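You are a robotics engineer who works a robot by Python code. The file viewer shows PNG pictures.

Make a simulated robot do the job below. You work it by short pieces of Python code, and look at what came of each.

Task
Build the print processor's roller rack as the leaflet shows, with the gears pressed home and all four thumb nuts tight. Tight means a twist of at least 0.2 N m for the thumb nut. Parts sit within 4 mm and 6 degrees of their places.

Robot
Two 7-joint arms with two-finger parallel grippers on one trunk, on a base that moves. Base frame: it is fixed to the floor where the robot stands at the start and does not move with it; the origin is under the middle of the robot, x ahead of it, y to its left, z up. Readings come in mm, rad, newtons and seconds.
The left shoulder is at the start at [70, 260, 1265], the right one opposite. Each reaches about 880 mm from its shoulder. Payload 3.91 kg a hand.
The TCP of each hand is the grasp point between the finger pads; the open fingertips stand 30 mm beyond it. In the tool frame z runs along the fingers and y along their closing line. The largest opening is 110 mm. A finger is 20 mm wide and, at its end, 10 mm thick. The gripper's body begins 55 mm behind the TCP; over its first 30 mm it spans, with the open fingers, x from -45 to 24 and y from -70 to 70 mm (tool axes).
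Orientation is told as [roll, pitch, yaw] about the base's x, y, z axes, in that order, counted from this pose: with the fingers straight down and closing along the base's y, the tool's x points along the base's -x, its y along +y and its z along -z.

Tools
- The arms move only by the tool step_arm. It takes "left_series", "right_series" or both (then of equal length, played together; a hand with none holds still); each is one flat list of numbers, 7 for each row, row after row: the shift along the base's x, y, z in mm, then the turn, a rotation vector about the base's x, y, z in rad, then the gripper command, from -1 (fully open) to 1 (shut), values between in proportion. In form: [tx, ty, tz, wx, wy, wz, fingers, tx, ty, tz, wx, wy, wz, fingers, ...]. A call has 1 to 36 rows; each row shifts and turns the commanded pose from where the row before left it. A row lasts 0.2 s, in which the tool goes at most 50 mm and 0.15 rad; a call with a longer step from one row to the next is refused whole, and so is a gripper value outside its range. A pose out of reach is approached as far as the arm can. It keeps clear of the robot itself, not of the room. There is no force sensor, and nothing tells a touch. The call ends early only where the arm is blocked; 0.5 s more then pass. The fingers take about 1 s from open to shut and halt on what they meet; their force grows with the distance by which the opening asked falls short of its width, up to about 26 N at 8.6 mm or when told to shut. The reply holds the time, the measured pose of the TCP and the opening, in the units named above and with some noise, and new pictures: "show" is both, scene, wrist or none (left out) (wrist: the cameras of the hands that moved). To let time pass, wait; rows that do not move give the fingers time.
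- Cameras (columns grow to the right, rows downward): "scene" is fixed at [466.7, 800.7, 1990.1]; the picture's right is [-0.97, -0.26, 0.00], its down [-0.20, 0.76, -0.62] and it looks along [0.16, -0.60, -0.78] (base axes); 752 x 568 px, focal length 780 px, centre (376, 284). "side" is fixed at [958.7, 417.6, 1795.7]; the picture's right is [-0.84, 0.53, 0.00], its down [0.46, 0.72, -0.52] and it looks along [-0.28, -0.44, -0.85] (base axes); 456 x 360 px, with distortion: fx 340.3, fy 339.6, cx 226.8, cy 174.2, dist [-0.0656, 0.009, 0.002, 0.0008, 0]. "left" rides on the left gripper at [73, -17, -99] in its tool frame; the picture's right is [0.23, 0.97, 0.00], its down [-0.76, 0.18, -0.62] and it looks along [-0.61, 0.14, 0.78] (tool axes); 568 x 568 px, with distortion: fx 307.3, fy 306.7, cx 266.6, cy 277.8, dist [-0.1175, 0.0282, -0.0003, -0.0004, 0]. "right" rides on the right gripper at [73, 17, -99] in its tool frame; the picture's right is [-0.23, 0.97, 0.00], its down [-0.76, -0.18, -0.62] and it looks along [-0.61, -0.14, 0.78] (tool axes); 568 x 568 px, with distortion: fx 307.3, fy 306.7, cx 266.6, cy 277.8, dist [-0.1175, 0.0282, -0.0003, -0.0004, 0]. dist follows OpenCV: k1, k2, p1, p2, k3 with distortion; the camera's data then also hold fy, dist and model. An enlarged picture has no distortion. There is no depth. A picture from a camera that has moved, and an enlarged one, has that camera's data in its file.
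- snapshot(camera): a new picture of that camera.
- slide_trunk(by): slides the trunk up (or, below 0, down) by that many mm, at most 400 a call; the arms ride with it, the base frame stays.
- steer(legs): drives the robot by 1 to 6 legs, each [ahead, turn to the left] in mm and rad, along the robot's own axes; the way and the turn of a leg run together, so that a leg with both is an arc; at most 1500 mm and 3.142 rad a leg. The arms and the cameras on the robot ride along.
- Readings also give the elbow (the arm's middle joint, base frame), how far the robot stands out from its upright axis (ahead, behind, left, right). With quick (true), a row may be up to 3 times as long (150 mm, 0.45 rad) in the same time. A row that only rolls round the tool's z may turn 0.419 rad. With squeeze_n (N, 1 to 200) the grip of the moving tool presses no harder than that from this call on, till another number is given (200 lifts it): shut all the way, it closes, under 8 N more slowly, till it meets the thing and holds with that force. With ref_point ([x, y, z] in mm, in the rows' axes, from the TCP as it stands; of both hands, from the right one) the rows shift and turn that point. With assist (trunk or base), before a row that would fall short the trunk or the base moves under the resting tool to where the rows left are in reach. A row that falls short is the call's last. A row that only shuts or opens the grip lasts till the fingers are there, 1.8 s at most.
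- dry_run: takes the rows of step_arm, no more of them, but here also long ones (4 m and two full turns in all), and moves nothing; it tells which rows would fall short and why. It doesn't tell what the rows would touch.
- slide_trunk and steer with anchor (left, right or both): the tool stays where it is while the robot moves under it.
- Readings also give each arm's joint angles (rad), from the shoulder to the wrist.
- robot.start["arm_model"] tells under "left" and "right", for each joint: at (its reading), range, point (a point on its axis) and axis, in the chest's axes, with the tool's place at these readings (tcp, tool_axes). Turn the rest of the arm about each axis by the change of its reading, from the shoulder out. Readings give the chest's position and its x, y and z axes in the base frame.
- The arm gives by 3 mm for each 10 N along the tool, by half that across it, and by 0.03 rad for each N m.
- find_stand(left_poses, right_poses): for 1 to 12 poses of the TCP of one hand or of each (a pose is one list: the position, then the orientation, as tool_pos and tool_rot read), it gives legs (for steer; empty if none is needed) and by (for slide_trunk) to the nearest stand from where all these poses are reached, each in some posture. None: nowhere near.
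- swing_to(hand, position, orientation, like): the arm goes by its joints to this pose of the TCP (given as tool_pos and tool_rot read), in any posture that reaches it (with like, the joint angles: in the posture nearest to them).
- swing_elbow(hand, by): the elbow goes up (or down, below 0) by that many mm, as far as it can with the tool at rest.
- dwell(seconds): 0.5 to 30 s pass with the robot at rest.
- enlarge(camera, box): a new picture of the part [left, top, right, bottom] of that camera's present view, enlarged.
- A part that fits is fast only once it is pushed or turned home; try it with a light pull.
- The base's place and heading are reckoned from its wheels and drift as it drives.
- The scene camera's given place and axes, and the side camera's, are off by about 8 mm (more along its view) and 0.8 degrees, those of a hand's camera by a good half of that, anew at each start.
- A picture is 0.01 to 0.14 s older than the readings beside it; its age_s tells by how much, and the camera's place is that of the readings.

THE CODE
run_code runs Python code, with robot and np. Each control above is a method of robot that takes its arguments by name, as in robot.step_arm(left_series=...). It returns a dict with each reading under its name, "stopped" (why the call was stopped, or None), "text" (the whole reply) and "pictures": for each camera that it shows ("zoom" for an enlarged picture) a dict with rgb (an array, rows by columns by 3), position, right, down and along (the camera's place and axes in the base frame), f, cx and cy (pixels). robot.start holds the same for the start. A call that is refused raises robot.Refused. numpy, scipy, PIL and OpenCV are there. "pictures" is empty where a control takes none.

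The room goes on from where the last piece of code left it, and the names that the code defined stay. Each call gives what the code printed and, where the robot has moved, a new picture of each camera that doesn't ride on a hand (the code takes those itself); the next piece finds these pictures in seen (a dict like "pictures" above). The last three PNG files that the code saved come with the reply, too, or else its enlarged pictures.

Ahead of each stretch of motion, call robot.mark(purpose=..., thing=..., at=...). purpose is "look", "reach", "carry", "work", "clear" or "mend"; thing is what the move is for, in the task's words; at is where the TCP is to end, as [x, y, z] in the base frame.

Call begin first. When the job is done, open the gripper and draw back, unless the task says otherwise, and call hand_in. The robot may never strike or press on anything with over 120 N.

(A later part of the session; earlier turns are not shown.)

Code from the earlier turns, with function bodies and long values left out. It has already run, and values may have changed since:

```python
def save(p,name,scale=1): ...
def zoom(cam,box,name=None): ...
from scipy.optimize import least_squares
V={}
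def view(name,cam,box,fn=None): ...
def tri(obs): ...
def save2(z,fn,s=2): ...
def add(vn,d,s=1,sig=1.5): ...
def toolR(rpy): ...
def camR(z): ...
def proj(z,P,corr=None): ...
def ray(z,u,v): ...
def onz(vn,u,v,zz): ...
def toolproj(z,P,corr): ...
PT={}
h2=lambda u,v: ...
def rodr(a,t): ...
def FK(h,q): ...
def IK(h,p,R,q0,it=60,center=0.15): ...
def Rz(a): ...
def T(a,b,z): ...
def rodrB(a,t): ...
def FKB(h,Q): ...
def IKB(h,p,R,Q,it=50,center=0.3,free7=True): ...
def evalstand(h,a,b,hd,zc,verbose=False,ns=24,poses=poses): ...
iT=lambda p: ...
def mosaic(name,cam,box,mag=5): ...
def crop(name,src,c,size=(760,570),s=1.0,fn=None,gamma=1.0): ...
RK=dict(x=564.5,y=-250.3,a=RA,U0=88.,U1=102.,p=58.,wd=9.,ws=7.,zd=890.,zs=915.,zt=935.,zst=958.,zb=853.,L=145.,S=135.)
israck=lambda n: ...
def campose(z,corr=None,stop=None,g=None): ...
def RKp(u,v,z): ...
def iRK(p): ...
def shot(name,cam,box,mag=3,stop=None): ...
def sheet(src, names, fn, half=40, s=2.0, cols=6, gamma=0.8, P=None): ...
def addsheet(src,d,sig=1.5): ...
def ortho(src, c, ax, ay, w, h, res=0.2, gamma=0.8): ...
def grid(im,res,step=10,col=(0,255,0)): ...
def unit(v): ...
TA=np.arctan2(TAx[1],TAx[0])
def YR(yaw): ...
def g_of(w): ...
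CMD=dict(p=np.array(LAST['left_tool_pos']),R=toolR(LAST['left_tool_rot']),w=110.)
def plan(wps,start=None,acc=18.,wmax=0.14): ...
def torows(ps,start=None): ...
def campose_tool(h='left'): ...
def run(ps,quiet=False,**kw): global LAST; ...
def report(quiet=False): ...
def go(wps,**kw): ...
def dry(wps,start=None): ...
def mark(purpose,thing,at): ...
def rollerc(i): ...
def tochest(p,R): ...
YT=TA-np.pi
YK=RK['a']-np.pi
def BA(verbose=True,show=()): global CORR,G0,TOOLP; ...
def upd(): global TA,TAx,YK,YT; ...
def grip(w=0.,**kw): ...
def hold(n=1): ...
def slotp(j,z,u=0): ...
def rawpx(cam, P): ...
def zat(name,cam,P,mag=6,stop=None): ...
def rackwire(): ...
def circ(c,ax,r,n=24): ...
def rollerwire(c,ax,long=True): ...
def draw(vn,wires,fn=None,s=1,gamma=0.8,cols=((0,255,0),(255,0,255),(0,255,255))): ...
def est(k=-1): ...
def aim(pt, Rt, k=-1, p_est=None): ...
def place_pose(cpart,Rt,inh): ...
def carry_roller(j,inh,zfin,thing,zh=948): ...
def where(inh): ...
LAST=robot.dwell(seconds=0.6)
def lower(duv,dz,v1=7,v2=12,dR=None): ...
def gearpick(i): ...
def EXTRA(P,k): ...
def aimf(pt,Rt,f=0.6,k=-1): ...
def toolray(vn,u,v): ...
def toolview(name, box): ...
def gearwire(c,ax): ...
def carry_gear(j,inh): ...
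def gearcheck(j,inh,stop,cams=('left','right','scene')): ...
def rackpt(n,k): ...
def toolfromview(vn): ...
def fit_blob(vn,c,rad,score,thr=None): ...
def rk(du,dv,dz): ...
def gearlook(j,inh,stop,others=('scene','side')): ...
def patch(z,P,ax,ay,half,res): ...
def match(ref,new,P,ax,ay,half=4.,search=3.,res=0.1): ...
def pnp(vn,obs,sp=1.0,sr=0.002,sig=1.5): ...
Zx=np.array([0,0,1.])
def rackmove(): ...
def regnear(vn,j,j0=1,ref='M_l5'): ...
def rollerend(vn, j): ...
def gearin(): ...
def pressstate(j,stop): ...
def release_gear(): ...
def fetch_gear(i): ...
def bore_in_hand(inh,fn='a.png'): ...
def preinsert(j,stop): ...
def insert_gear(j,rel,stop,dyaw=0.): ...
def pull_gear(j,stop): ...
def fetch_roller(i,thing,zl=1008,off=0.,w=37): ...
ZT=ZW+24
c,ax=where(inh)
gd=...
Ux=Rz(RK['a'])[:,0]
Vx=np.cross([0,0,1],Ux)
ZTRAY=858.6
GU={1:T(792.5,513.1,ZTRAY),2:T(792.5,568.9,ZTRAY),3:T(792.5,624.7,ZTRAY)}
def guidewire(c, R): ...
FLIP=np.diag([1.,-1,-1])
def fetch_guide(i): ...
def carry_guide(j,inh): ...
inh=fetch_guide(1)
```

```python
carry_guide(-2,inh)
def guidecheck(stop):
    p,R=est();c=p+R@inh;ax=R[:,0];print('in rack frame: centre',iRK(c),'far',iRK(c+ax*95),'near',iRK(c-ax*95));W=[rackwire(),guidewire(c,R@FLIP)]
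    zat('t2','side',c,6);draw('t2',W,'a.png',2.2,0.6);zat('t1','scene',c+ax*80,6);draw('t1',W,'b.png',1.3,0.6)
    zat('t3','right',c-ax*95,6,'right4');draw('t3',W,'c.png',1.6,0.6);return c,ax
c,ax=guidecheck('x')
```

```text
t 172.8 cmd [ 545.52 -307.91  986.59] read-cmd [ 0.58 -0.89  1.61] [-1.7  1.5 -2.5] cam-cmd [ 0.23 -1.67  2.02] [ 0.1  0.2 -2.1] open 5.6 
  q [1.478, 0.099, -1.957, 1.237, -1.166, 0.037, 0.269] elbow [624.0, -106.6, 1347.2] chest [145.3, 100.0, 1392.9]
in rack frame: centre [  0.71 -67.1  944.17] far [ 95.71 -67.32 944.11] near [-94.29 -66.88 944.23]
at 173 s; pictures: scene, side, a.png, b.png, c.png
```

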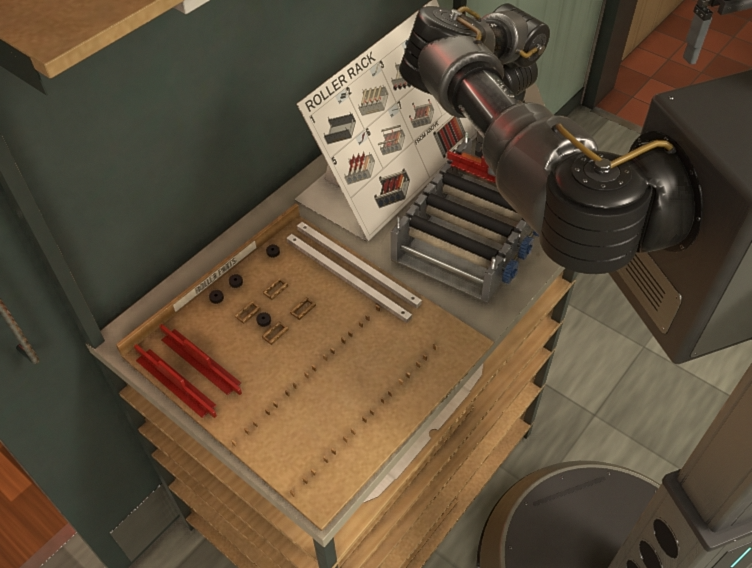

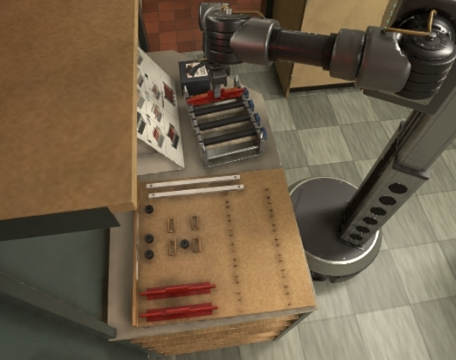

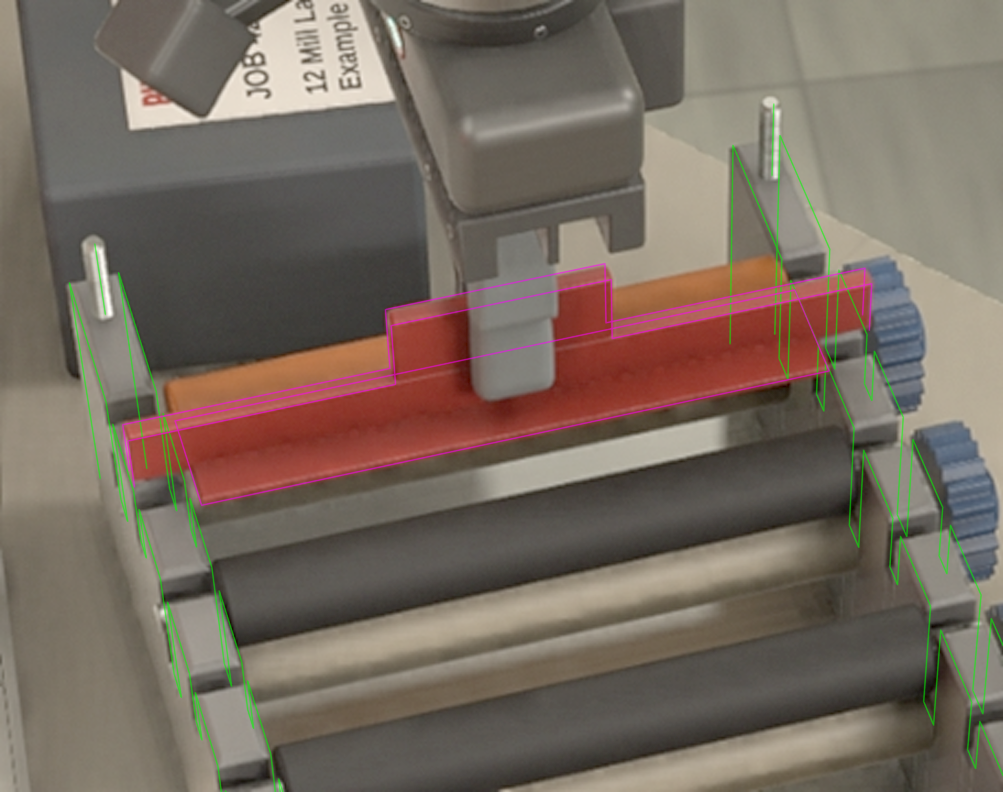

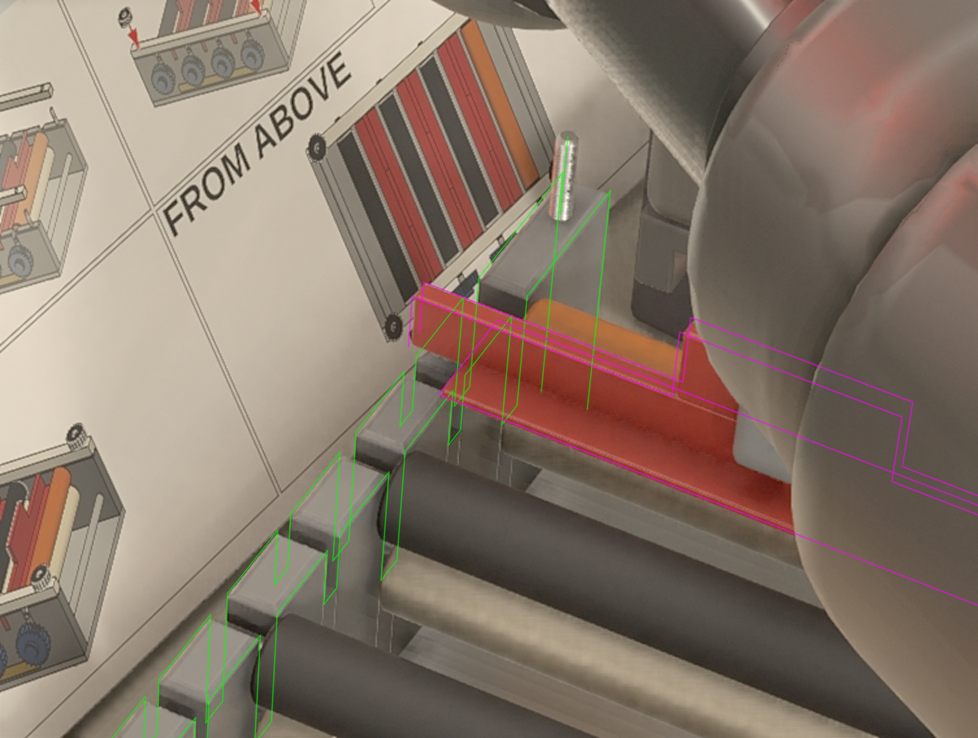

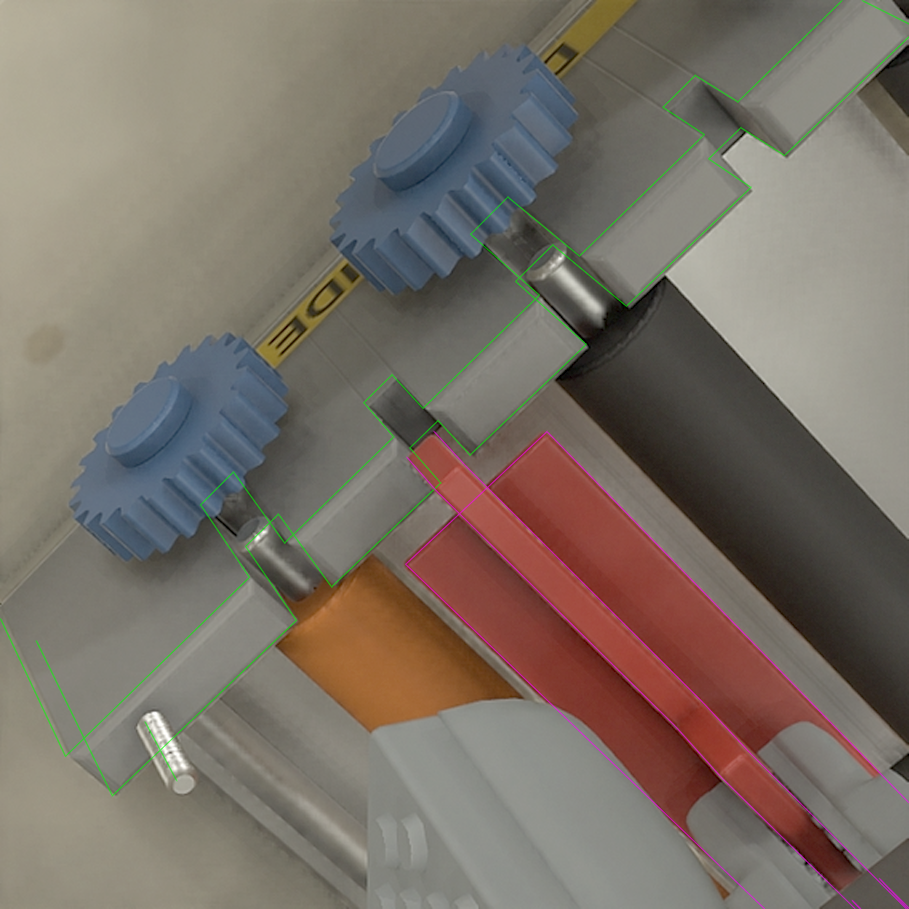

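```python
def seat_guide(j,duv,dyaw):
    p,R=est();c=p+R@inh;e0=p[2]-CMD['p'][2];d=rk(*duv,0);p0=CMD['p'].copy();z0=c[2]
    go([dict(p=p0+d-[0,0,2],R=Rz(dyaw)@CMD['R'],v=3),dict(p=p0+d-[0,0,z0-RK['zt']+5],v=4)])
    lag=est()[0][2]-CMD['p'][2]-e0;print('lag',lag);where(inh)
    if lag>2.2: return False
    go([dict(p=p0+d-[0,0,z0-RK['zs']-3],v=7),dict(p=p0+d-[0,0,z0-RK['zs']+0.3],v=4)]);return True
ok=seat_guide(-2,[-0.5,1.0],0.002);c,ax=guidecheck('x')
```

```text
t 174.1 cmd [ 545.31 -306.81  974.78] read-cmd [-0.91 -1.59  0.02] [-0.7  1.2 -2.5] cam-cmd [ 0.08 -0.7   0.16] [ 1.1 -2.2 -2.3] open 5.3 
  q [1.456, 0.093, -1.967, 1.215, -1.15, 0.03, 0.258] elbow [619.5, -107.6, 1336.6] chest [145.6, 100.0, 1392.8]
lag -1.7224888603702766
in rack frame: centre [ -0.58 -66.13 930.63] far [ 94.42 -66.17 930.67] near [-95.58 -66.08 930.59]
t 175.0 cmd [ 545.31 -306.81  960.94] read-cmd [-0.81 -0.89  0.96] [-1.2 -0.7 -4.5] cam-cmd [-1.32 -1.78  2.72] [-1.1 -3.1 -4.1] open 5.3 
  q [1.431, 0.082, -1.976, 1.185, -1.133, 0.023, 0.241] elbow [618.2, -108.0, 1328.2] chest [145.1, 101.0, 1392.0]
in rack frame: centre [ -1.07 -66.53 918.55] far [ 93.93 -66.75 918.75] near [-96.07 -66.31 918.34]
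at 175 s; pictures: scene, side, a.png, b.png, c.png
```

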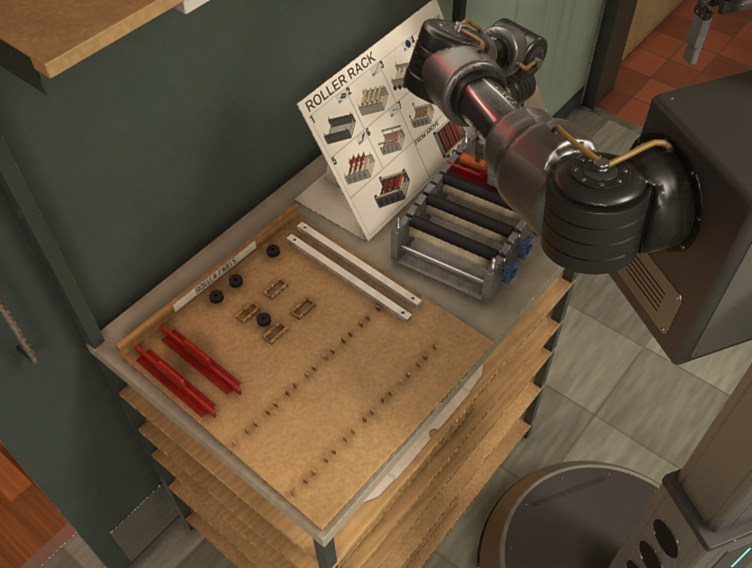

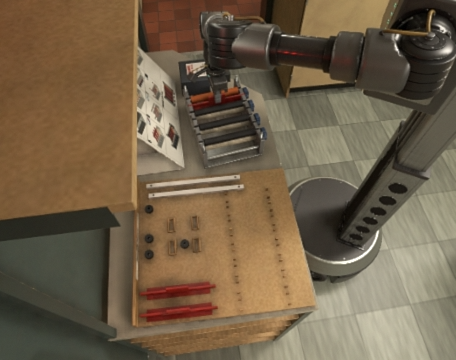

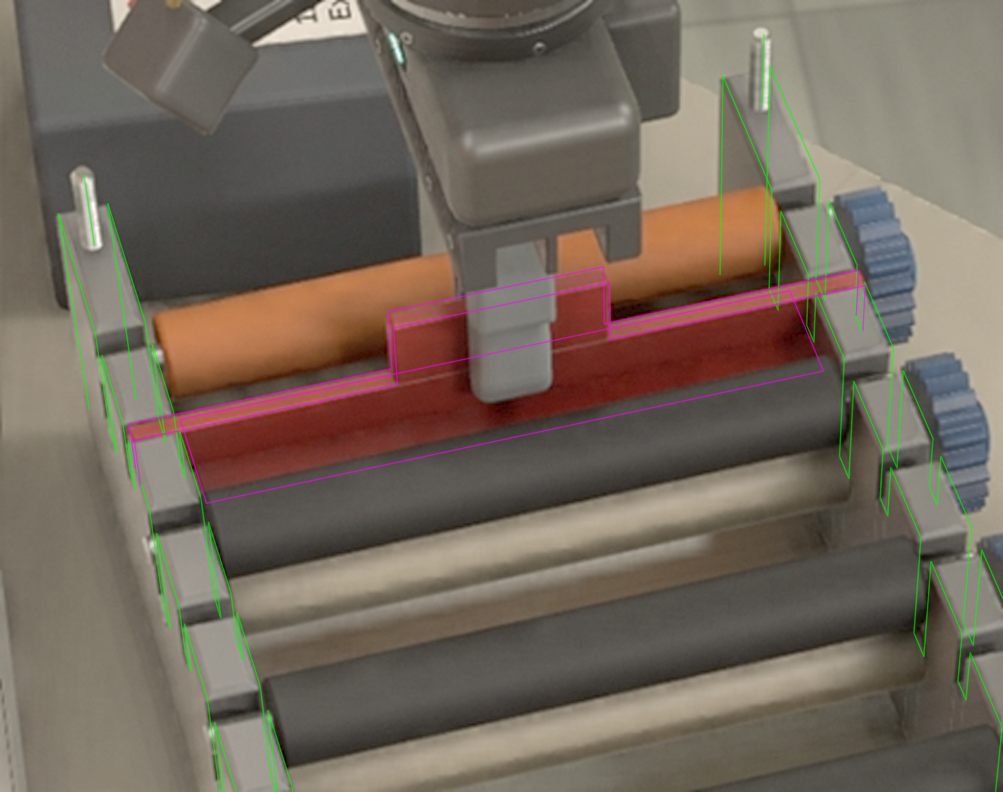

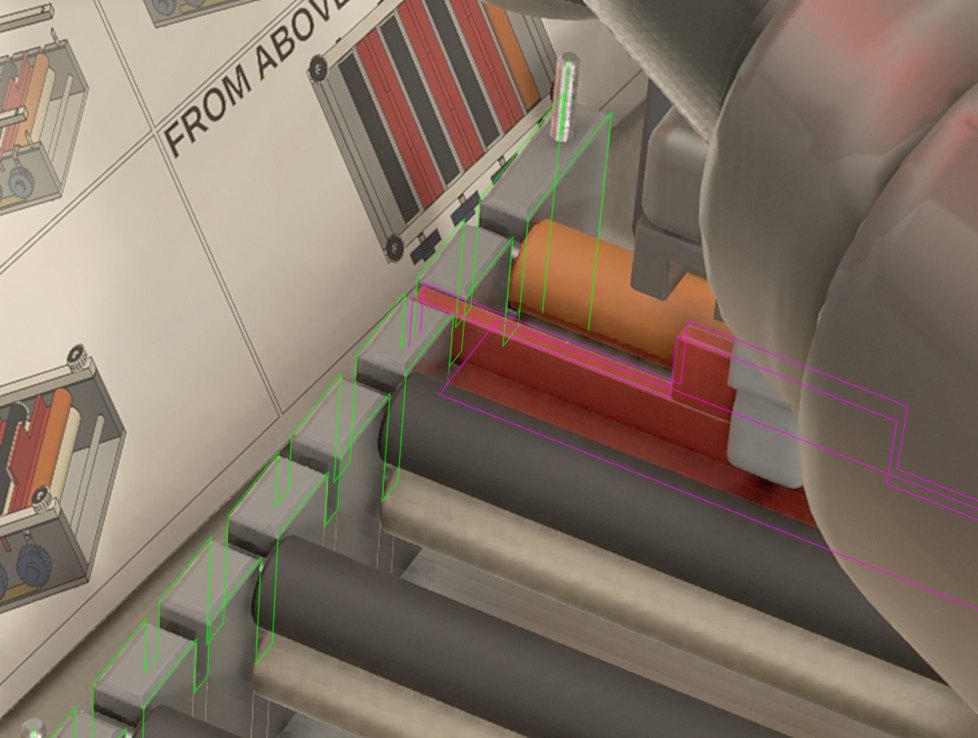

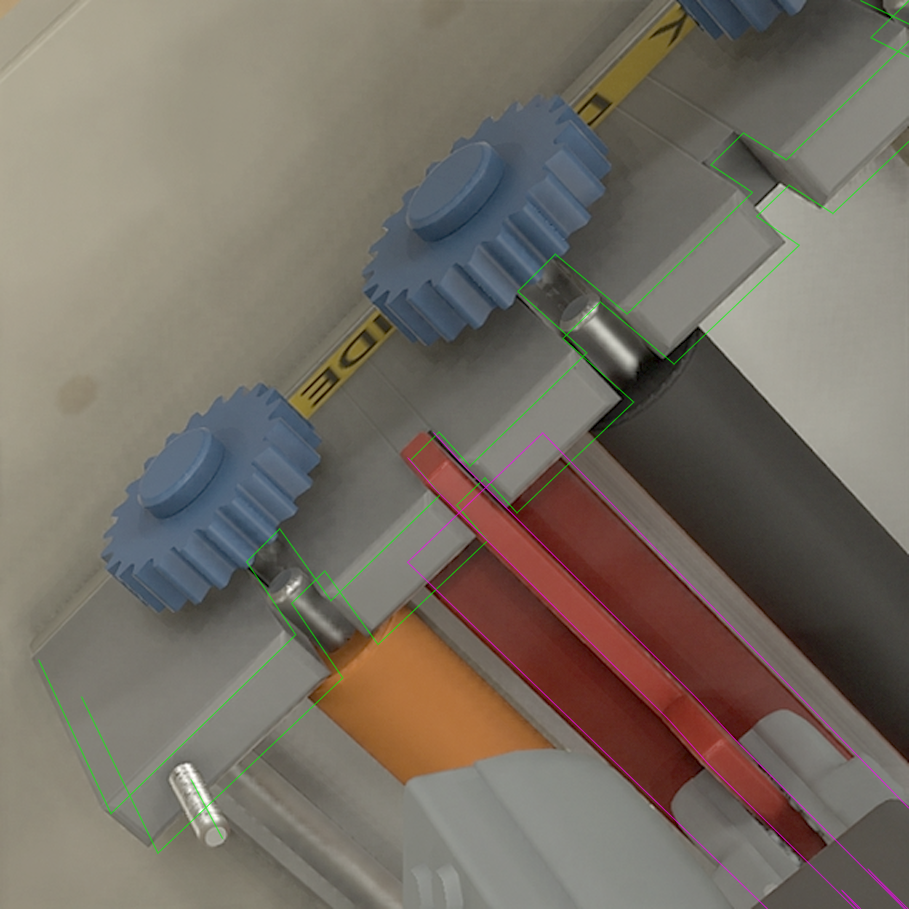

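```python
mark('clear','guide',CMD['p']);grip(16,quiet=True)
inh=fetch_guide(2)
carry_guide(0,inh);c,ax=guidecheck('x')
```

```text
t 180.9 cmd [959.07 178.56 901.6 ] read-cmd [-2.27 -1.36  1.4 ] [ 6.2  3.7 -4.1] cam-cmd [-0.77 -1.64  1.16] [ 5.5  0.9 -3.4] open 21.4 
  q [1.257, 1.086, -2.178, 0.869, -0.75, 0.394, -1.058] elbow [765.2, 231.3, 1309.0] chest [145.0, 100.5, 1389.3]
t 181.6 cmd [959.07 178.56 901.6 ] read-cmd [-2.07 -1.36  1.3 ] [ 6.2  3.7 -4.1] cam-cmd [-0.55 -1.71  0.95] [ 5.6  0.8 -3.6] open 5.3 
  q [1.255, 1.084, -2.178, 0.867, -0.749, 0.396, -1.058] elbow [765.2, 231.3, 1309.0] chest [144.9, 100.4, 1389.3]
in hand [ 0.83 -1.78 44.21]
t 186.3 cmd [ 563.45 -244.47  986.56] read-cmd [-0.65  0.37 -0.76] [-0.3 -1.  -5.5] cam-cmd [0.66 0.19 0.94] [-0.9 -1.3 -3.5] open 5.3 
  q [1.475, 0.279, -1.937, 1.529, -1.175, -0.075, 0.354] elbow [673.8, -60.4, 1345.2] chest [145.1, 100.8, 1391.9]
in rack frame: centre [ -0.01   0.25 942.45] far [ 94.98  -0.18 942.56] near [-95.01   0.68 942.33]
at 186 s; pictures: scene, side, a.png, b.png, c.png
```

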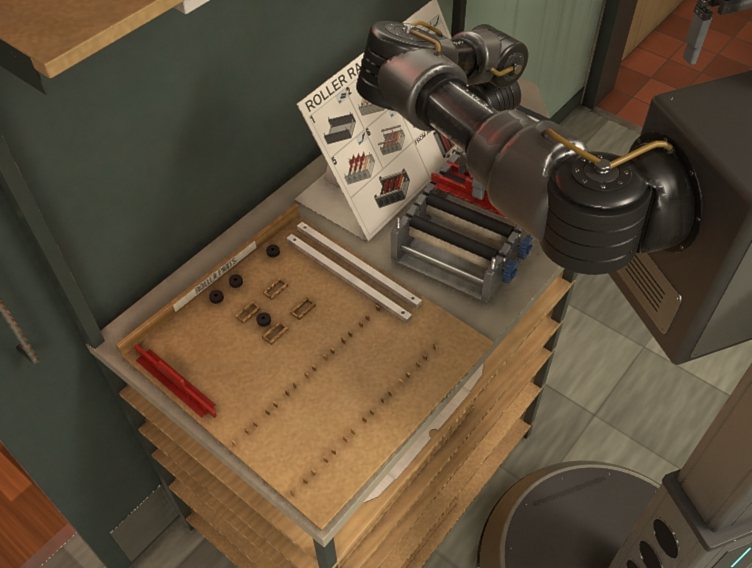

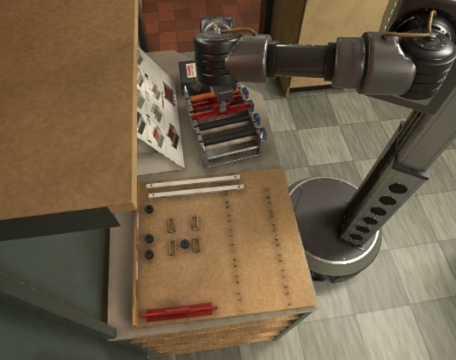

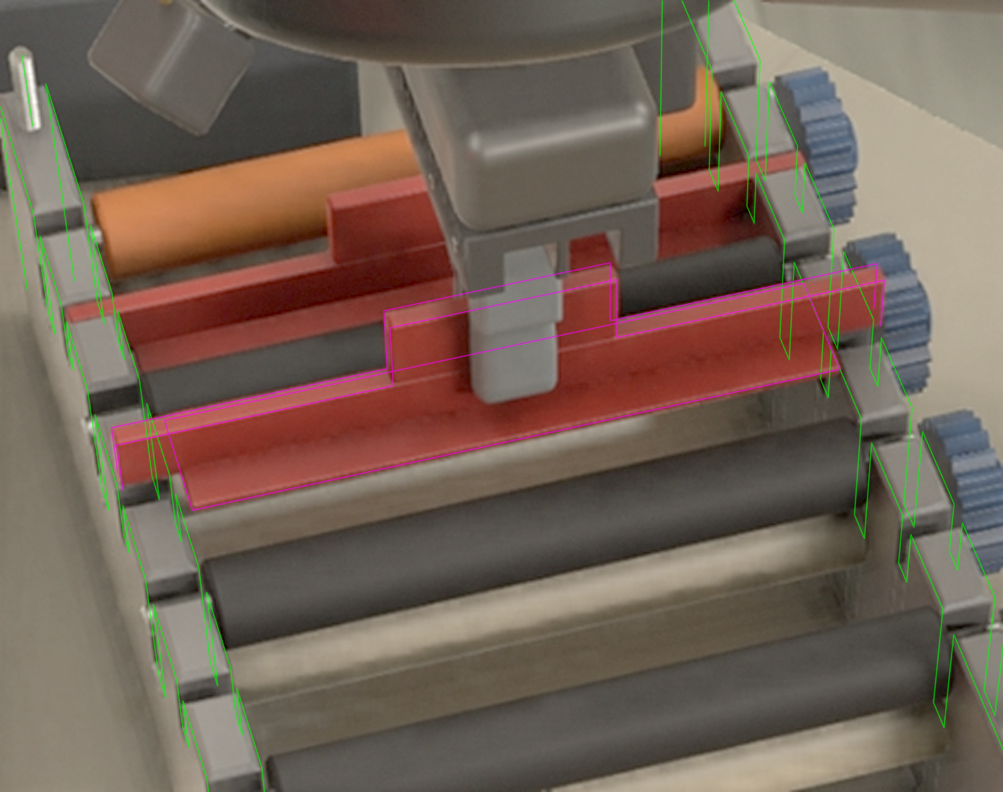

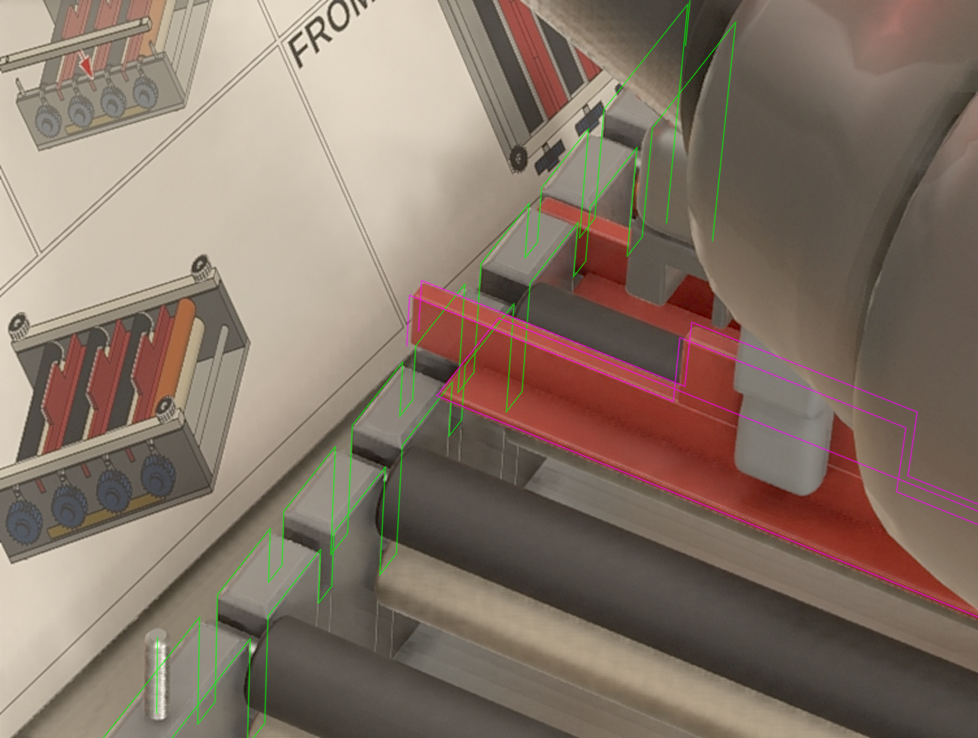

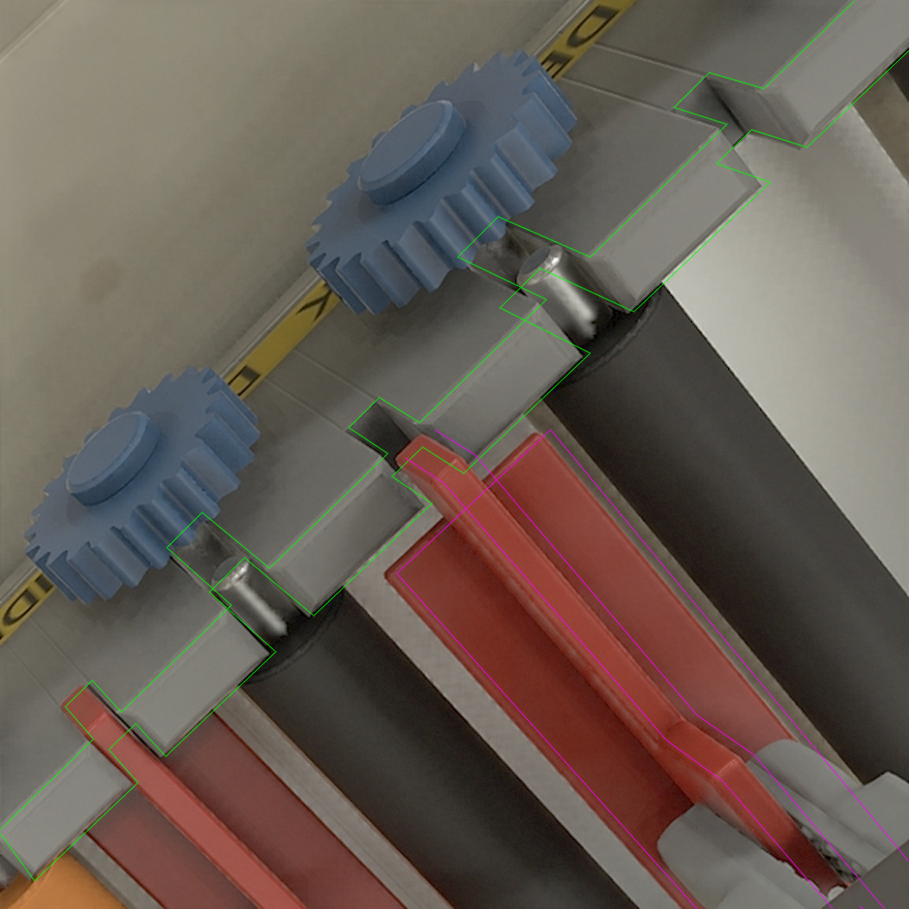

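```python
def solve_shift(items):
    A=[];b=[]
    for vn,P,d,s in items:
        J=np.array([proj(V[vn],P+e)-proj(V[vn],P) for e in(Ux,Vx,Zx)]).T*s;sc=np.linalg.norm(J,axis=1).mean();A.append(J/sc);b.append(np.array(d)/sc)
    A=np.vstack(A);b=np.concatenate(b);x=np.linalg.lstsq(A,b,rcond=None)[0];print('shift',x,'res mm',A@x-b);return x
x=solve_shift([('t3',c-ax*86,(-8,3),1.6),('t1',c+ax*86,(0,1),1.3),('t2',c,(0,0),2.2)])
```

```text
shift [ 0.03 -0.93 -1.12] res mm [ 0.16 -0.05  0.36 -0.   -0.26  0.1 ]
at 186 s; pictures: none, as the robot has not moved
```

```python
ok=seat_guide(0,[0,0.5],0.004);c,ax=where(inh)
zat('t2','side',c,6);draw('t2',[rackwire(),guidewire(slotp(0,RK['zs']),Rz(RK['a']))],'d.png',1.8,0.6)
if ok and abs(c[2]-RK['zs'])<1.5:
    mark('clear','guide',CMD['p']);grip(16,quiet=True)
    inh=fetch_guide(3)
    carry_guide(2,inh);c,ax=guidecheck('x')
```

```text
t 187.2 cmd [ 563.58 -243.99  976.47] read-cmd [-0.88 -0.71 -0.17] [3.2 0.2 0.5] cam-cmd [-0.9  -0.8  -0.33] [ 1.9 -2.2 -2.4] open 5.3 
  q [1.47, 0.271, -1.967, 1.511, -1.143, -0.072, 0.354] elbow [671.7, -63.9, 1341.8] chest [144.9, 100.6, 1391.7]
lag -0.3407600521727545
in rack frame: centre [ -0.64  -0.34 932.01] far [ 94.36  -0.06 932.04] near [-95.64  -0.63 931.98]
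t 188.1 cmd [ 563.58 -243.99  962.63] read-cmd [-0.18 -0.31  0.97] [2.7 2.4 0.4] cam-cmd [ 0.15 -2.17  0.82] [ 2.5 -0.8  0.8] open 5.3 
  q [1.445, 0.265, -1.976, 1.482, -1.124, -0.08, 0.333] elbow [669.7, -66.9, 1334.2] chest [144.8, 100.9, 1391.8]
in rack frame: centre [  0.25  -0.6  919.32] far [ 95.25  -0.15 919.18] near [-94.74  -1.04 919.46]
t 193.7 cmd [982.77 229.08 901.6 ] read-cmd [-1.57 -2.88 -0.5 ] [-0.5  3.6 -0.1] cam-cmd [ 0.15 -1.95  1.09] [-0.7  0.   1.6] open 22.4 
  q [1.117, 1.051, -2.133, 0.599, -0.724, 0.571, -1.18] elbow [758.5, 231.4, 1289.4] chest [145.3, 100.1, 1393.4]
t 194.4 cmd [982.77 229.08 901.6 ] read-cmd [-1.37 -2.98 -0.9 ] [-0.5  3.6 -0.1] cam-cmd [ 0.42 -2.05  0.81] [-0.7  0.3  1.6] open 0.1 
  q [1.115, 1.051, -2.135, 0.595, -0.723, 0.572, -1.18] elbow [761.2, 230.5, 1285.8] chest [145.5, 99.9, 1393.4]
Traceback (most recent call last):
  File "code87", line 6, in <module>
    inh=fetch_guide(3)
  File "code82", line 15, in fetch_guide
    run(ps);grip(0);assert 3<LAST['left_opening']<8
                           ^^^^^^^^^^^^^^^^^^^^^^^^
AssertionError
at 194 s; pictures: scene, side, d.png
```

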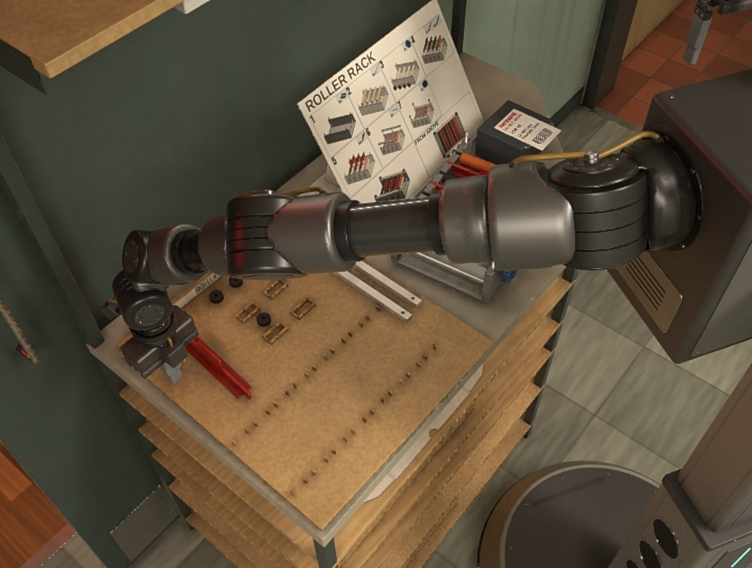

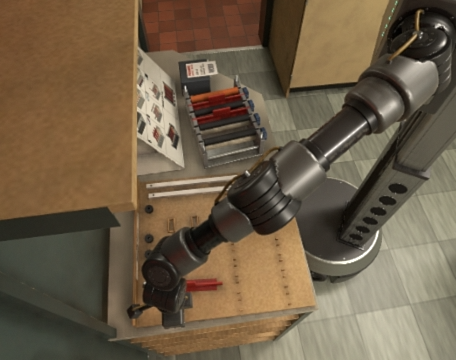

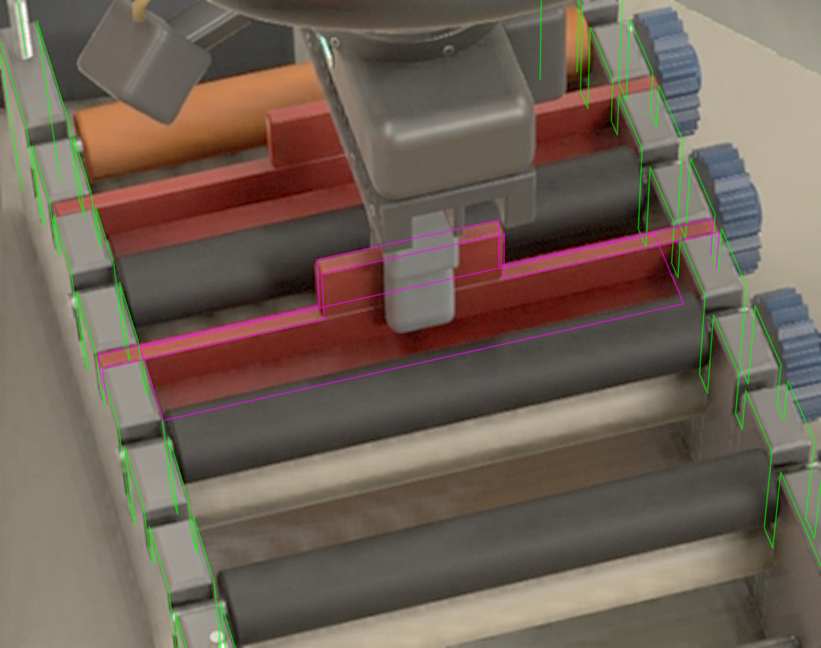

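```python
print(LAST['text'])
view('m1','scene',[110,270,290,420],'a.png');z=view('m2','side',[130,250,240,337]);save(z,'b.png',2)
save(robot.snapshot(camera='left')['pictures']['left'],'c.png',1.6)
```

```text
clock: 194.4
left_tool_pos: [981.4, 226.1, 900.7]
left_tool_rot: [0.002, -0.003, 2.703]
left_opening: 0.1
left_joint angles: [1.115, 1.051, -2.135, 0.595, -0.723, 0.572, -1.18]
left_elbow: [761.2, 230.5, 1285.8]
right_tool_pos: [236.2, -275.7, 1328.3]
right_tool_rot: [0.001, -0.001, -0.95]
right_opening: 110.0
right_joint angles: [2.33, 0.426, -1.724, 2.328, -1.185, 0.607, -2.742]
right_elbow: [24.7, -393.5, 1637.5]
left joints allow a turn about the tool's z of: [2.094, -4.538]
trunk travel left (down, up): [-901.0, 39.0]
robot x, y, heading: [141.4, 100.5, -0.947]
stands out: [466.0, 284.0, 831.0, 457.0]
chest position: [145.5, 99.9, 1393.4]
chest axes: [[0.5821, -0.8131, -0.0001], [0.8131, 0.5821, -0.0002], [0.0002, 0.0, 1.0]]
at 194 s; pictures: a.png, b.png, c.png
```

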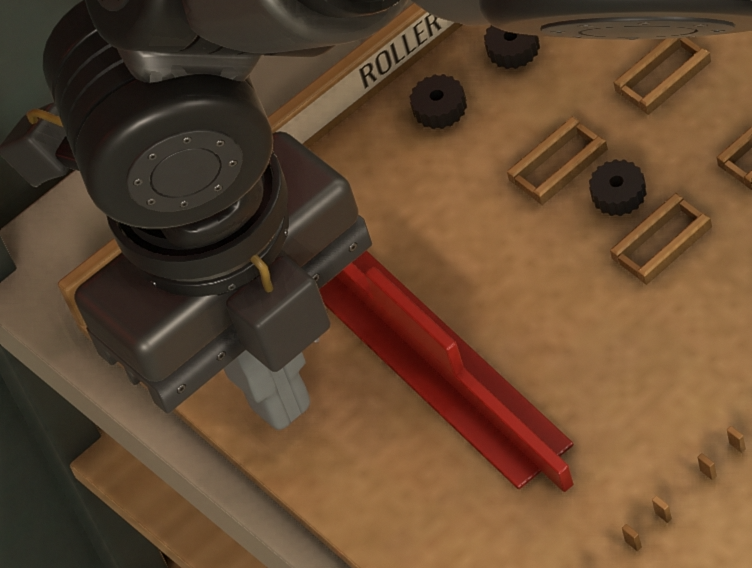

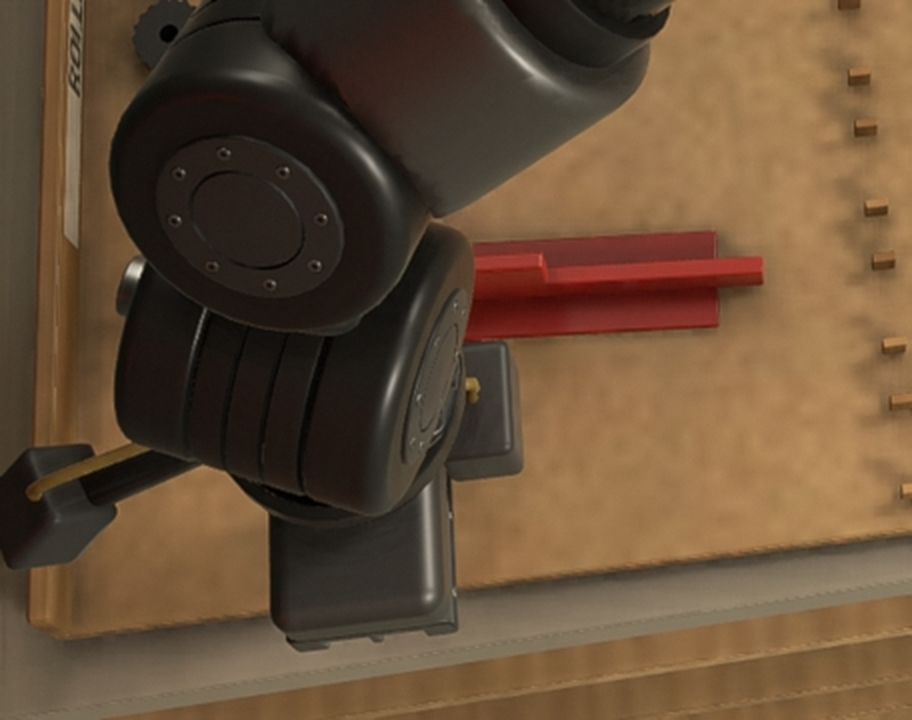

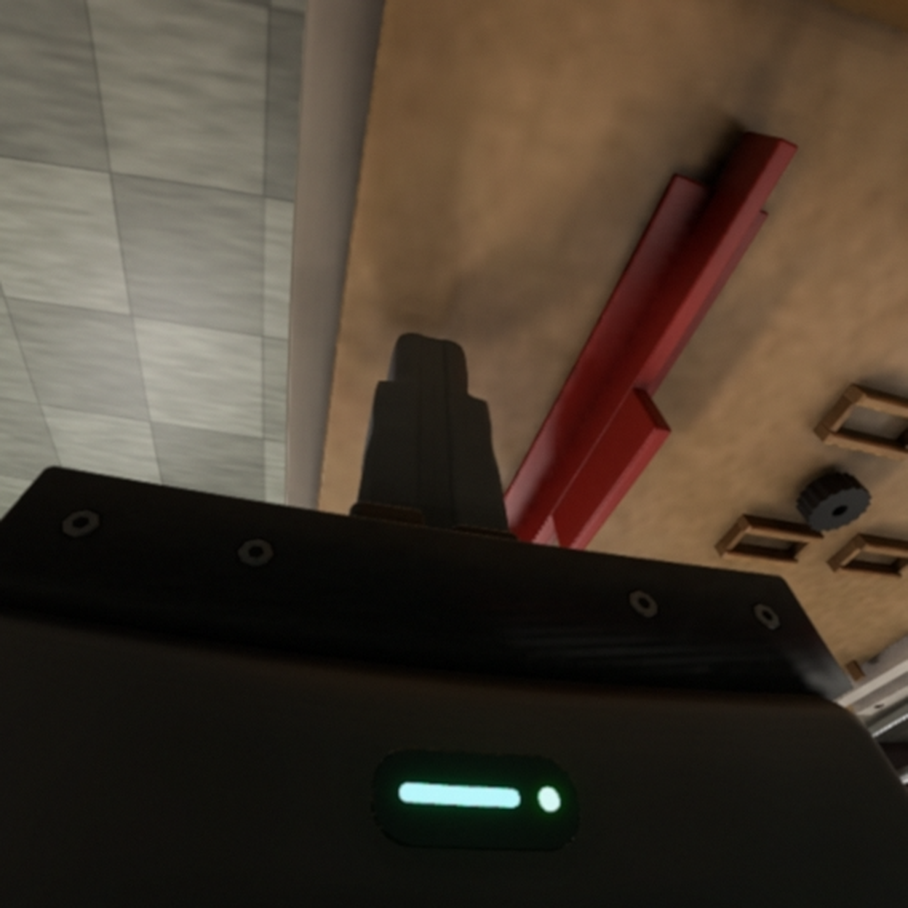

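```python
pts={'wn':((562,466),(762,266)),'tn':((455,345),(543,261)),'nm':((574,446),(715,231)),'np':((520,488),(718,325))}
Q={k:tri([('m1',*a),('m2',*h2(*b))])[0] for k,(a,b) in pts.items()};print({k:iT(v) for k,v in Q.items()})
loc={'wn':(-101.1,0,17),'tn':(-29.3,0,38),'nm':(-86,-15.6,1.3),'np':(-86,15.6,1.3),'tf':(29.3,0,38)}
def f(x):
    r=[]
    for k,(a,b) in pts.items():
        P=np.r_[x[:2],ZTRAY]+Rz(x[2])@np.array(loc[k]);r+=list(proj(V['m1'],P)-a)+list(proj(V['m2'],P)-h2(*b))
    return r+list(proj(V['m1'],np.r_[x[:2],ZTRAY]+Rz(x[2])@np.array(loc['tf']))-(372,270))
s=least_squares(f,np.r_[GU[2][:2],TA]);g3=np.r_[s.x[:2],ZTRAY];a3=s.x[2];print(iT(g3),np.degrees(a3-TA),np.abs(s.fun).max())
z=view('m3','left',[280,60,540,350]);z['stop']='m3';draw('m3',[guidewire(g3,Rz(a3))],'a.png',1.6,0.6);draw('m1',[guidewire(g3,Rz(a3))],'b.png',1.3,0.6);
```

```text
{'wn': array([672. , 564.8, 878.1]), 'tn': array([743.2, 558.9, 895.4]), 'nm': array([686.7, 546.9, 857.2]), 'np': array([688.7, 577.9, 858.4])}
[772.6 557.  858.6] -3.9860051777522334 2.736556401230075
at 194 s; pictures: a.png, b.png
```

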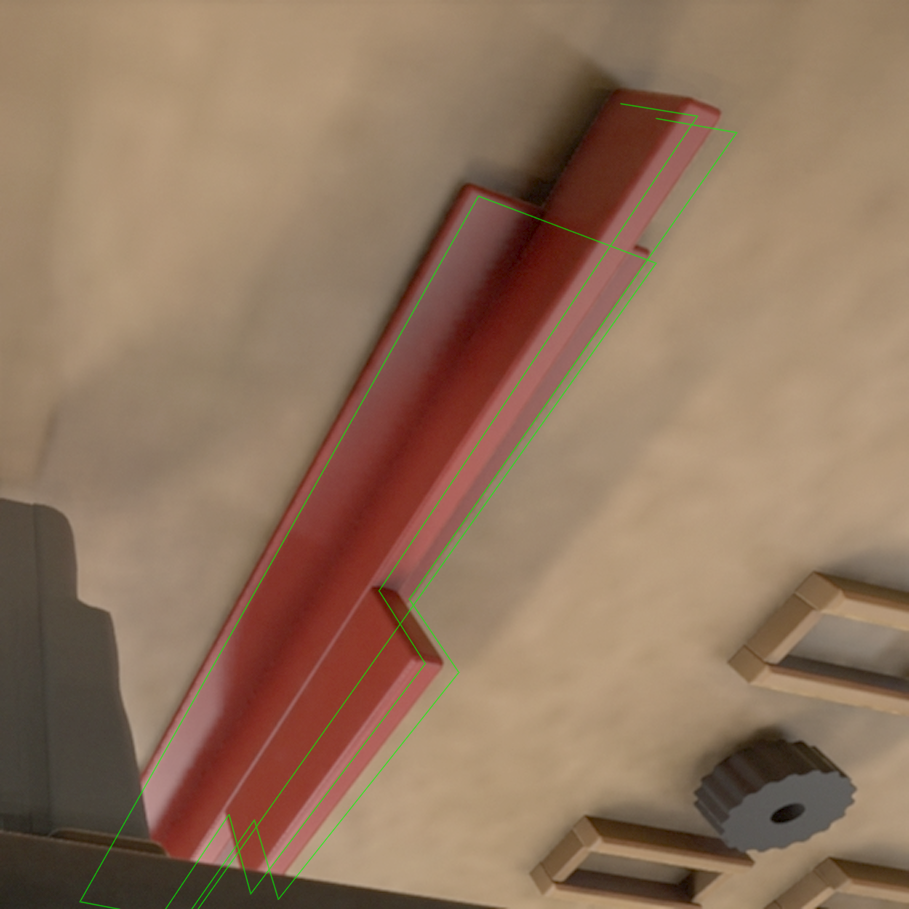

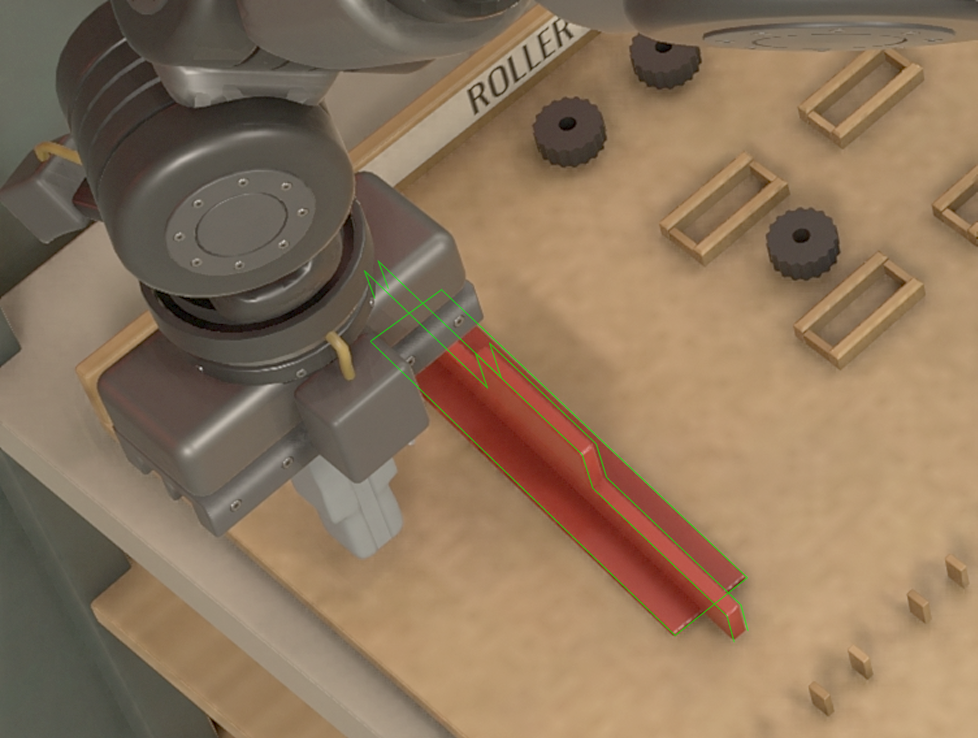

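```python
g3=g3+Rz(TA)@[0.6,0.8,0];a3+=0.004
pick=g3+[0,0,43];mark('mend','guide',pick);p0=CMD['p'].copy()
go([dict(p=p0+[0,0,48],w=30,v=20,r=12),dict(p=pick+[0,0,48],yaw=a3-np.pi,v=22,r=10),dict(p=pick+[0,0,34],v=10)])
p,R=est();print('guide in tool frame',R.T@(g3-p))
z=view('m3','left',[130,0,430,300]);z['stop']='m4';draw('m3',[guidewire(g3,Rz(a3))],'a.png',1.7,0.6);
```

```text
t 196.5 cmd [936.91 176.73 935.6 ] read-cmd [-1.11 -0.53 -0.4 ] [ 1.3 -1.8 -2.5] cam-cmd [-1.29 -1.31 -0.57] [ 1.6 -2.8 -0.8] open 29.8 
  q [1.316, 1.206, -2.058, 1.093, -0.871, 0.225, -1.134] elbow [761.4, 271.0, 1341.4] chest [144.4, 99.1, 1394.9]
guide in tool frame [ 0.5  -1.21 76.52]
at 196 s; pictures: scene, side, a.png
```

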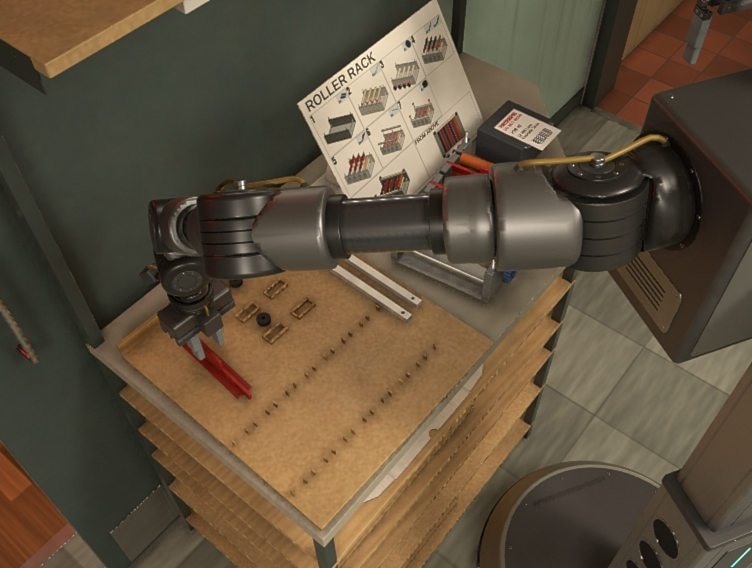

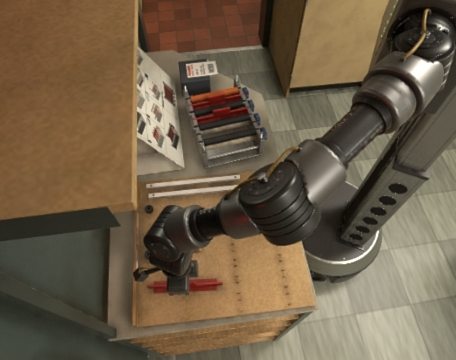

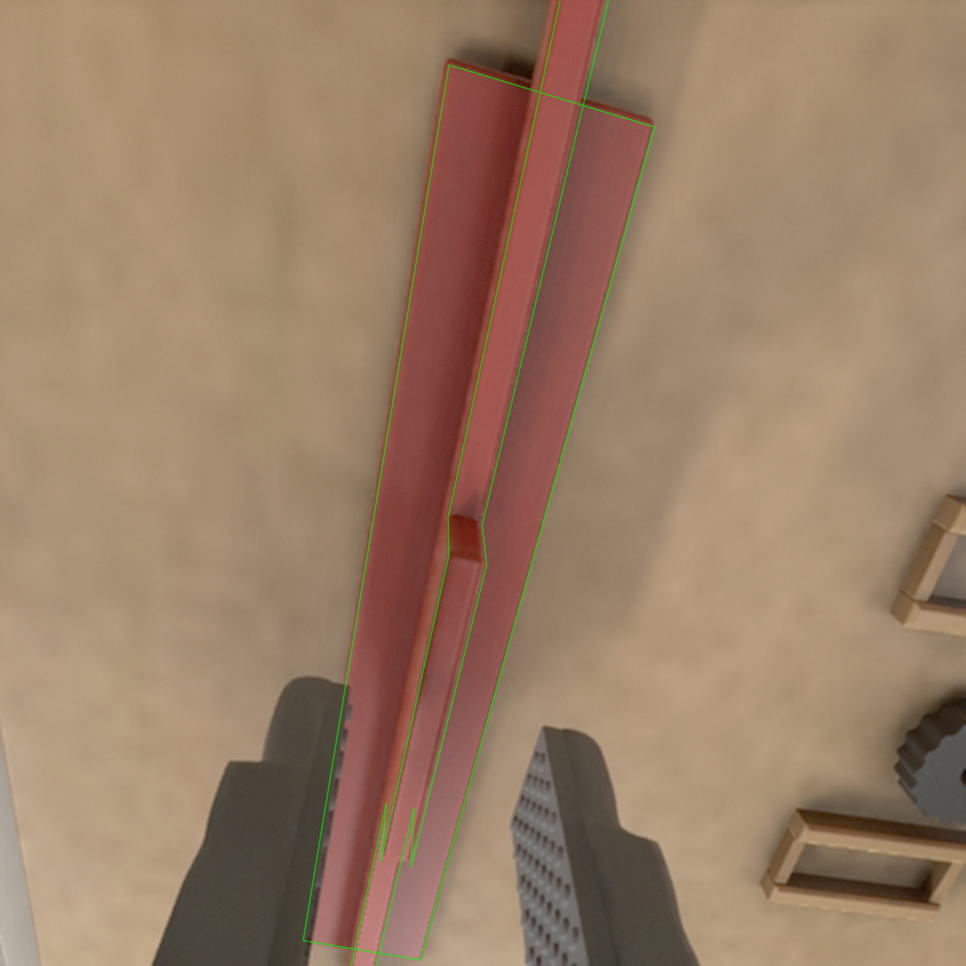

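```python
g3=g3+Rz(a3)@[0.5,0,0]
pk=pick+Rz(a3)@[0.5,1.0,0]
go([dict(p=pk+[0,0,6],v=12),dict(p=pk,v=6)]);grip(0);assert 3<LAST['left_opening']<8
pg=(est(-1)[0]+est(-2)[0])/2;Rg=est(-1)[1];inh=Rg.T@(g3-pg);print('in hand',inh);inh[1]=0
toolview('h',[130,0,430,300]);draw('h',[guidewire(inh,FLIP)],'d.png',1.4,0.6)
carry_guide(2,inh)
p,R=est();c=p+R@inh;ax=R[:,0];print('in rack frame: centre',iRK(c),'far',iRK(c+ax*95),'near',iRK(c-ax*95));W=[rackwire(),guidewire(c,R@FLIP)]
zat('t1','scene',c,5.5);draw('t1',W,'b.png',1.5,0.6);zat('t3','right',c-ax*95,6,'right4');draw('t3',W,'c.png',1.6,0.6);zat('t2','side',c,6);
```

```text
t 197.7 cmd [937.83 177.37 901.6 ] read-cmd [-0.43 -1.27 -1.  ] [ 1.3 -1.8 -1.5] cam-cmd [-1.32 -0.97 -0.46] [ 0.8 -3.9 -0.2] open 29.8 
  q [1.206, 1.141, -2.054, 0.988, -0.78, 0.274, -1.124] elbow [765.8, 253.4, 1317.5] chest [144.1, 99.3, 1394.9]
t 198.4 cmd [937.83 177.37 901.6 ] read-cmd [-2.63 -0.47 -1.  ] [ 1.3 -1.8 -1.5] cam-cmd [-1.87 -1.15 -0.82] [ 0.9 -3.3 -0.4] open 5.3 
  q [1.206, 1.141, -2.053, 0.99, -0.78, 0.274, -1.124] elbow [765.8, 253.4, 1317.5] chest [144.1, 99.4, 1394.9]
in hand [ 0.83 -0.51 42.18]
t 202.8 cmd [ 581.16 -180.97  984.54] read-cmd [-2.06 -3.13  0.46] [ 1.5  1.7 -3.5] cam-cmd [-1.37 -3.72  1.26] [ 1.  -0.1 -3.5] open 5.3 
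  q [1.456, 0.442, -1.918, 1.74, -1.196, -0.168, 0.387] elbow [709.6, -10.9, 1339.0] chest [142.9, 100.8, 1391.5]
in rack frame: centre [ -0.78  62.2  943.22] far [ 94.22  61.87 943.11] near [-95.78  62.54 943.32]
at 203 s; pictures: scene, side, d.png, b.png, c.png
```

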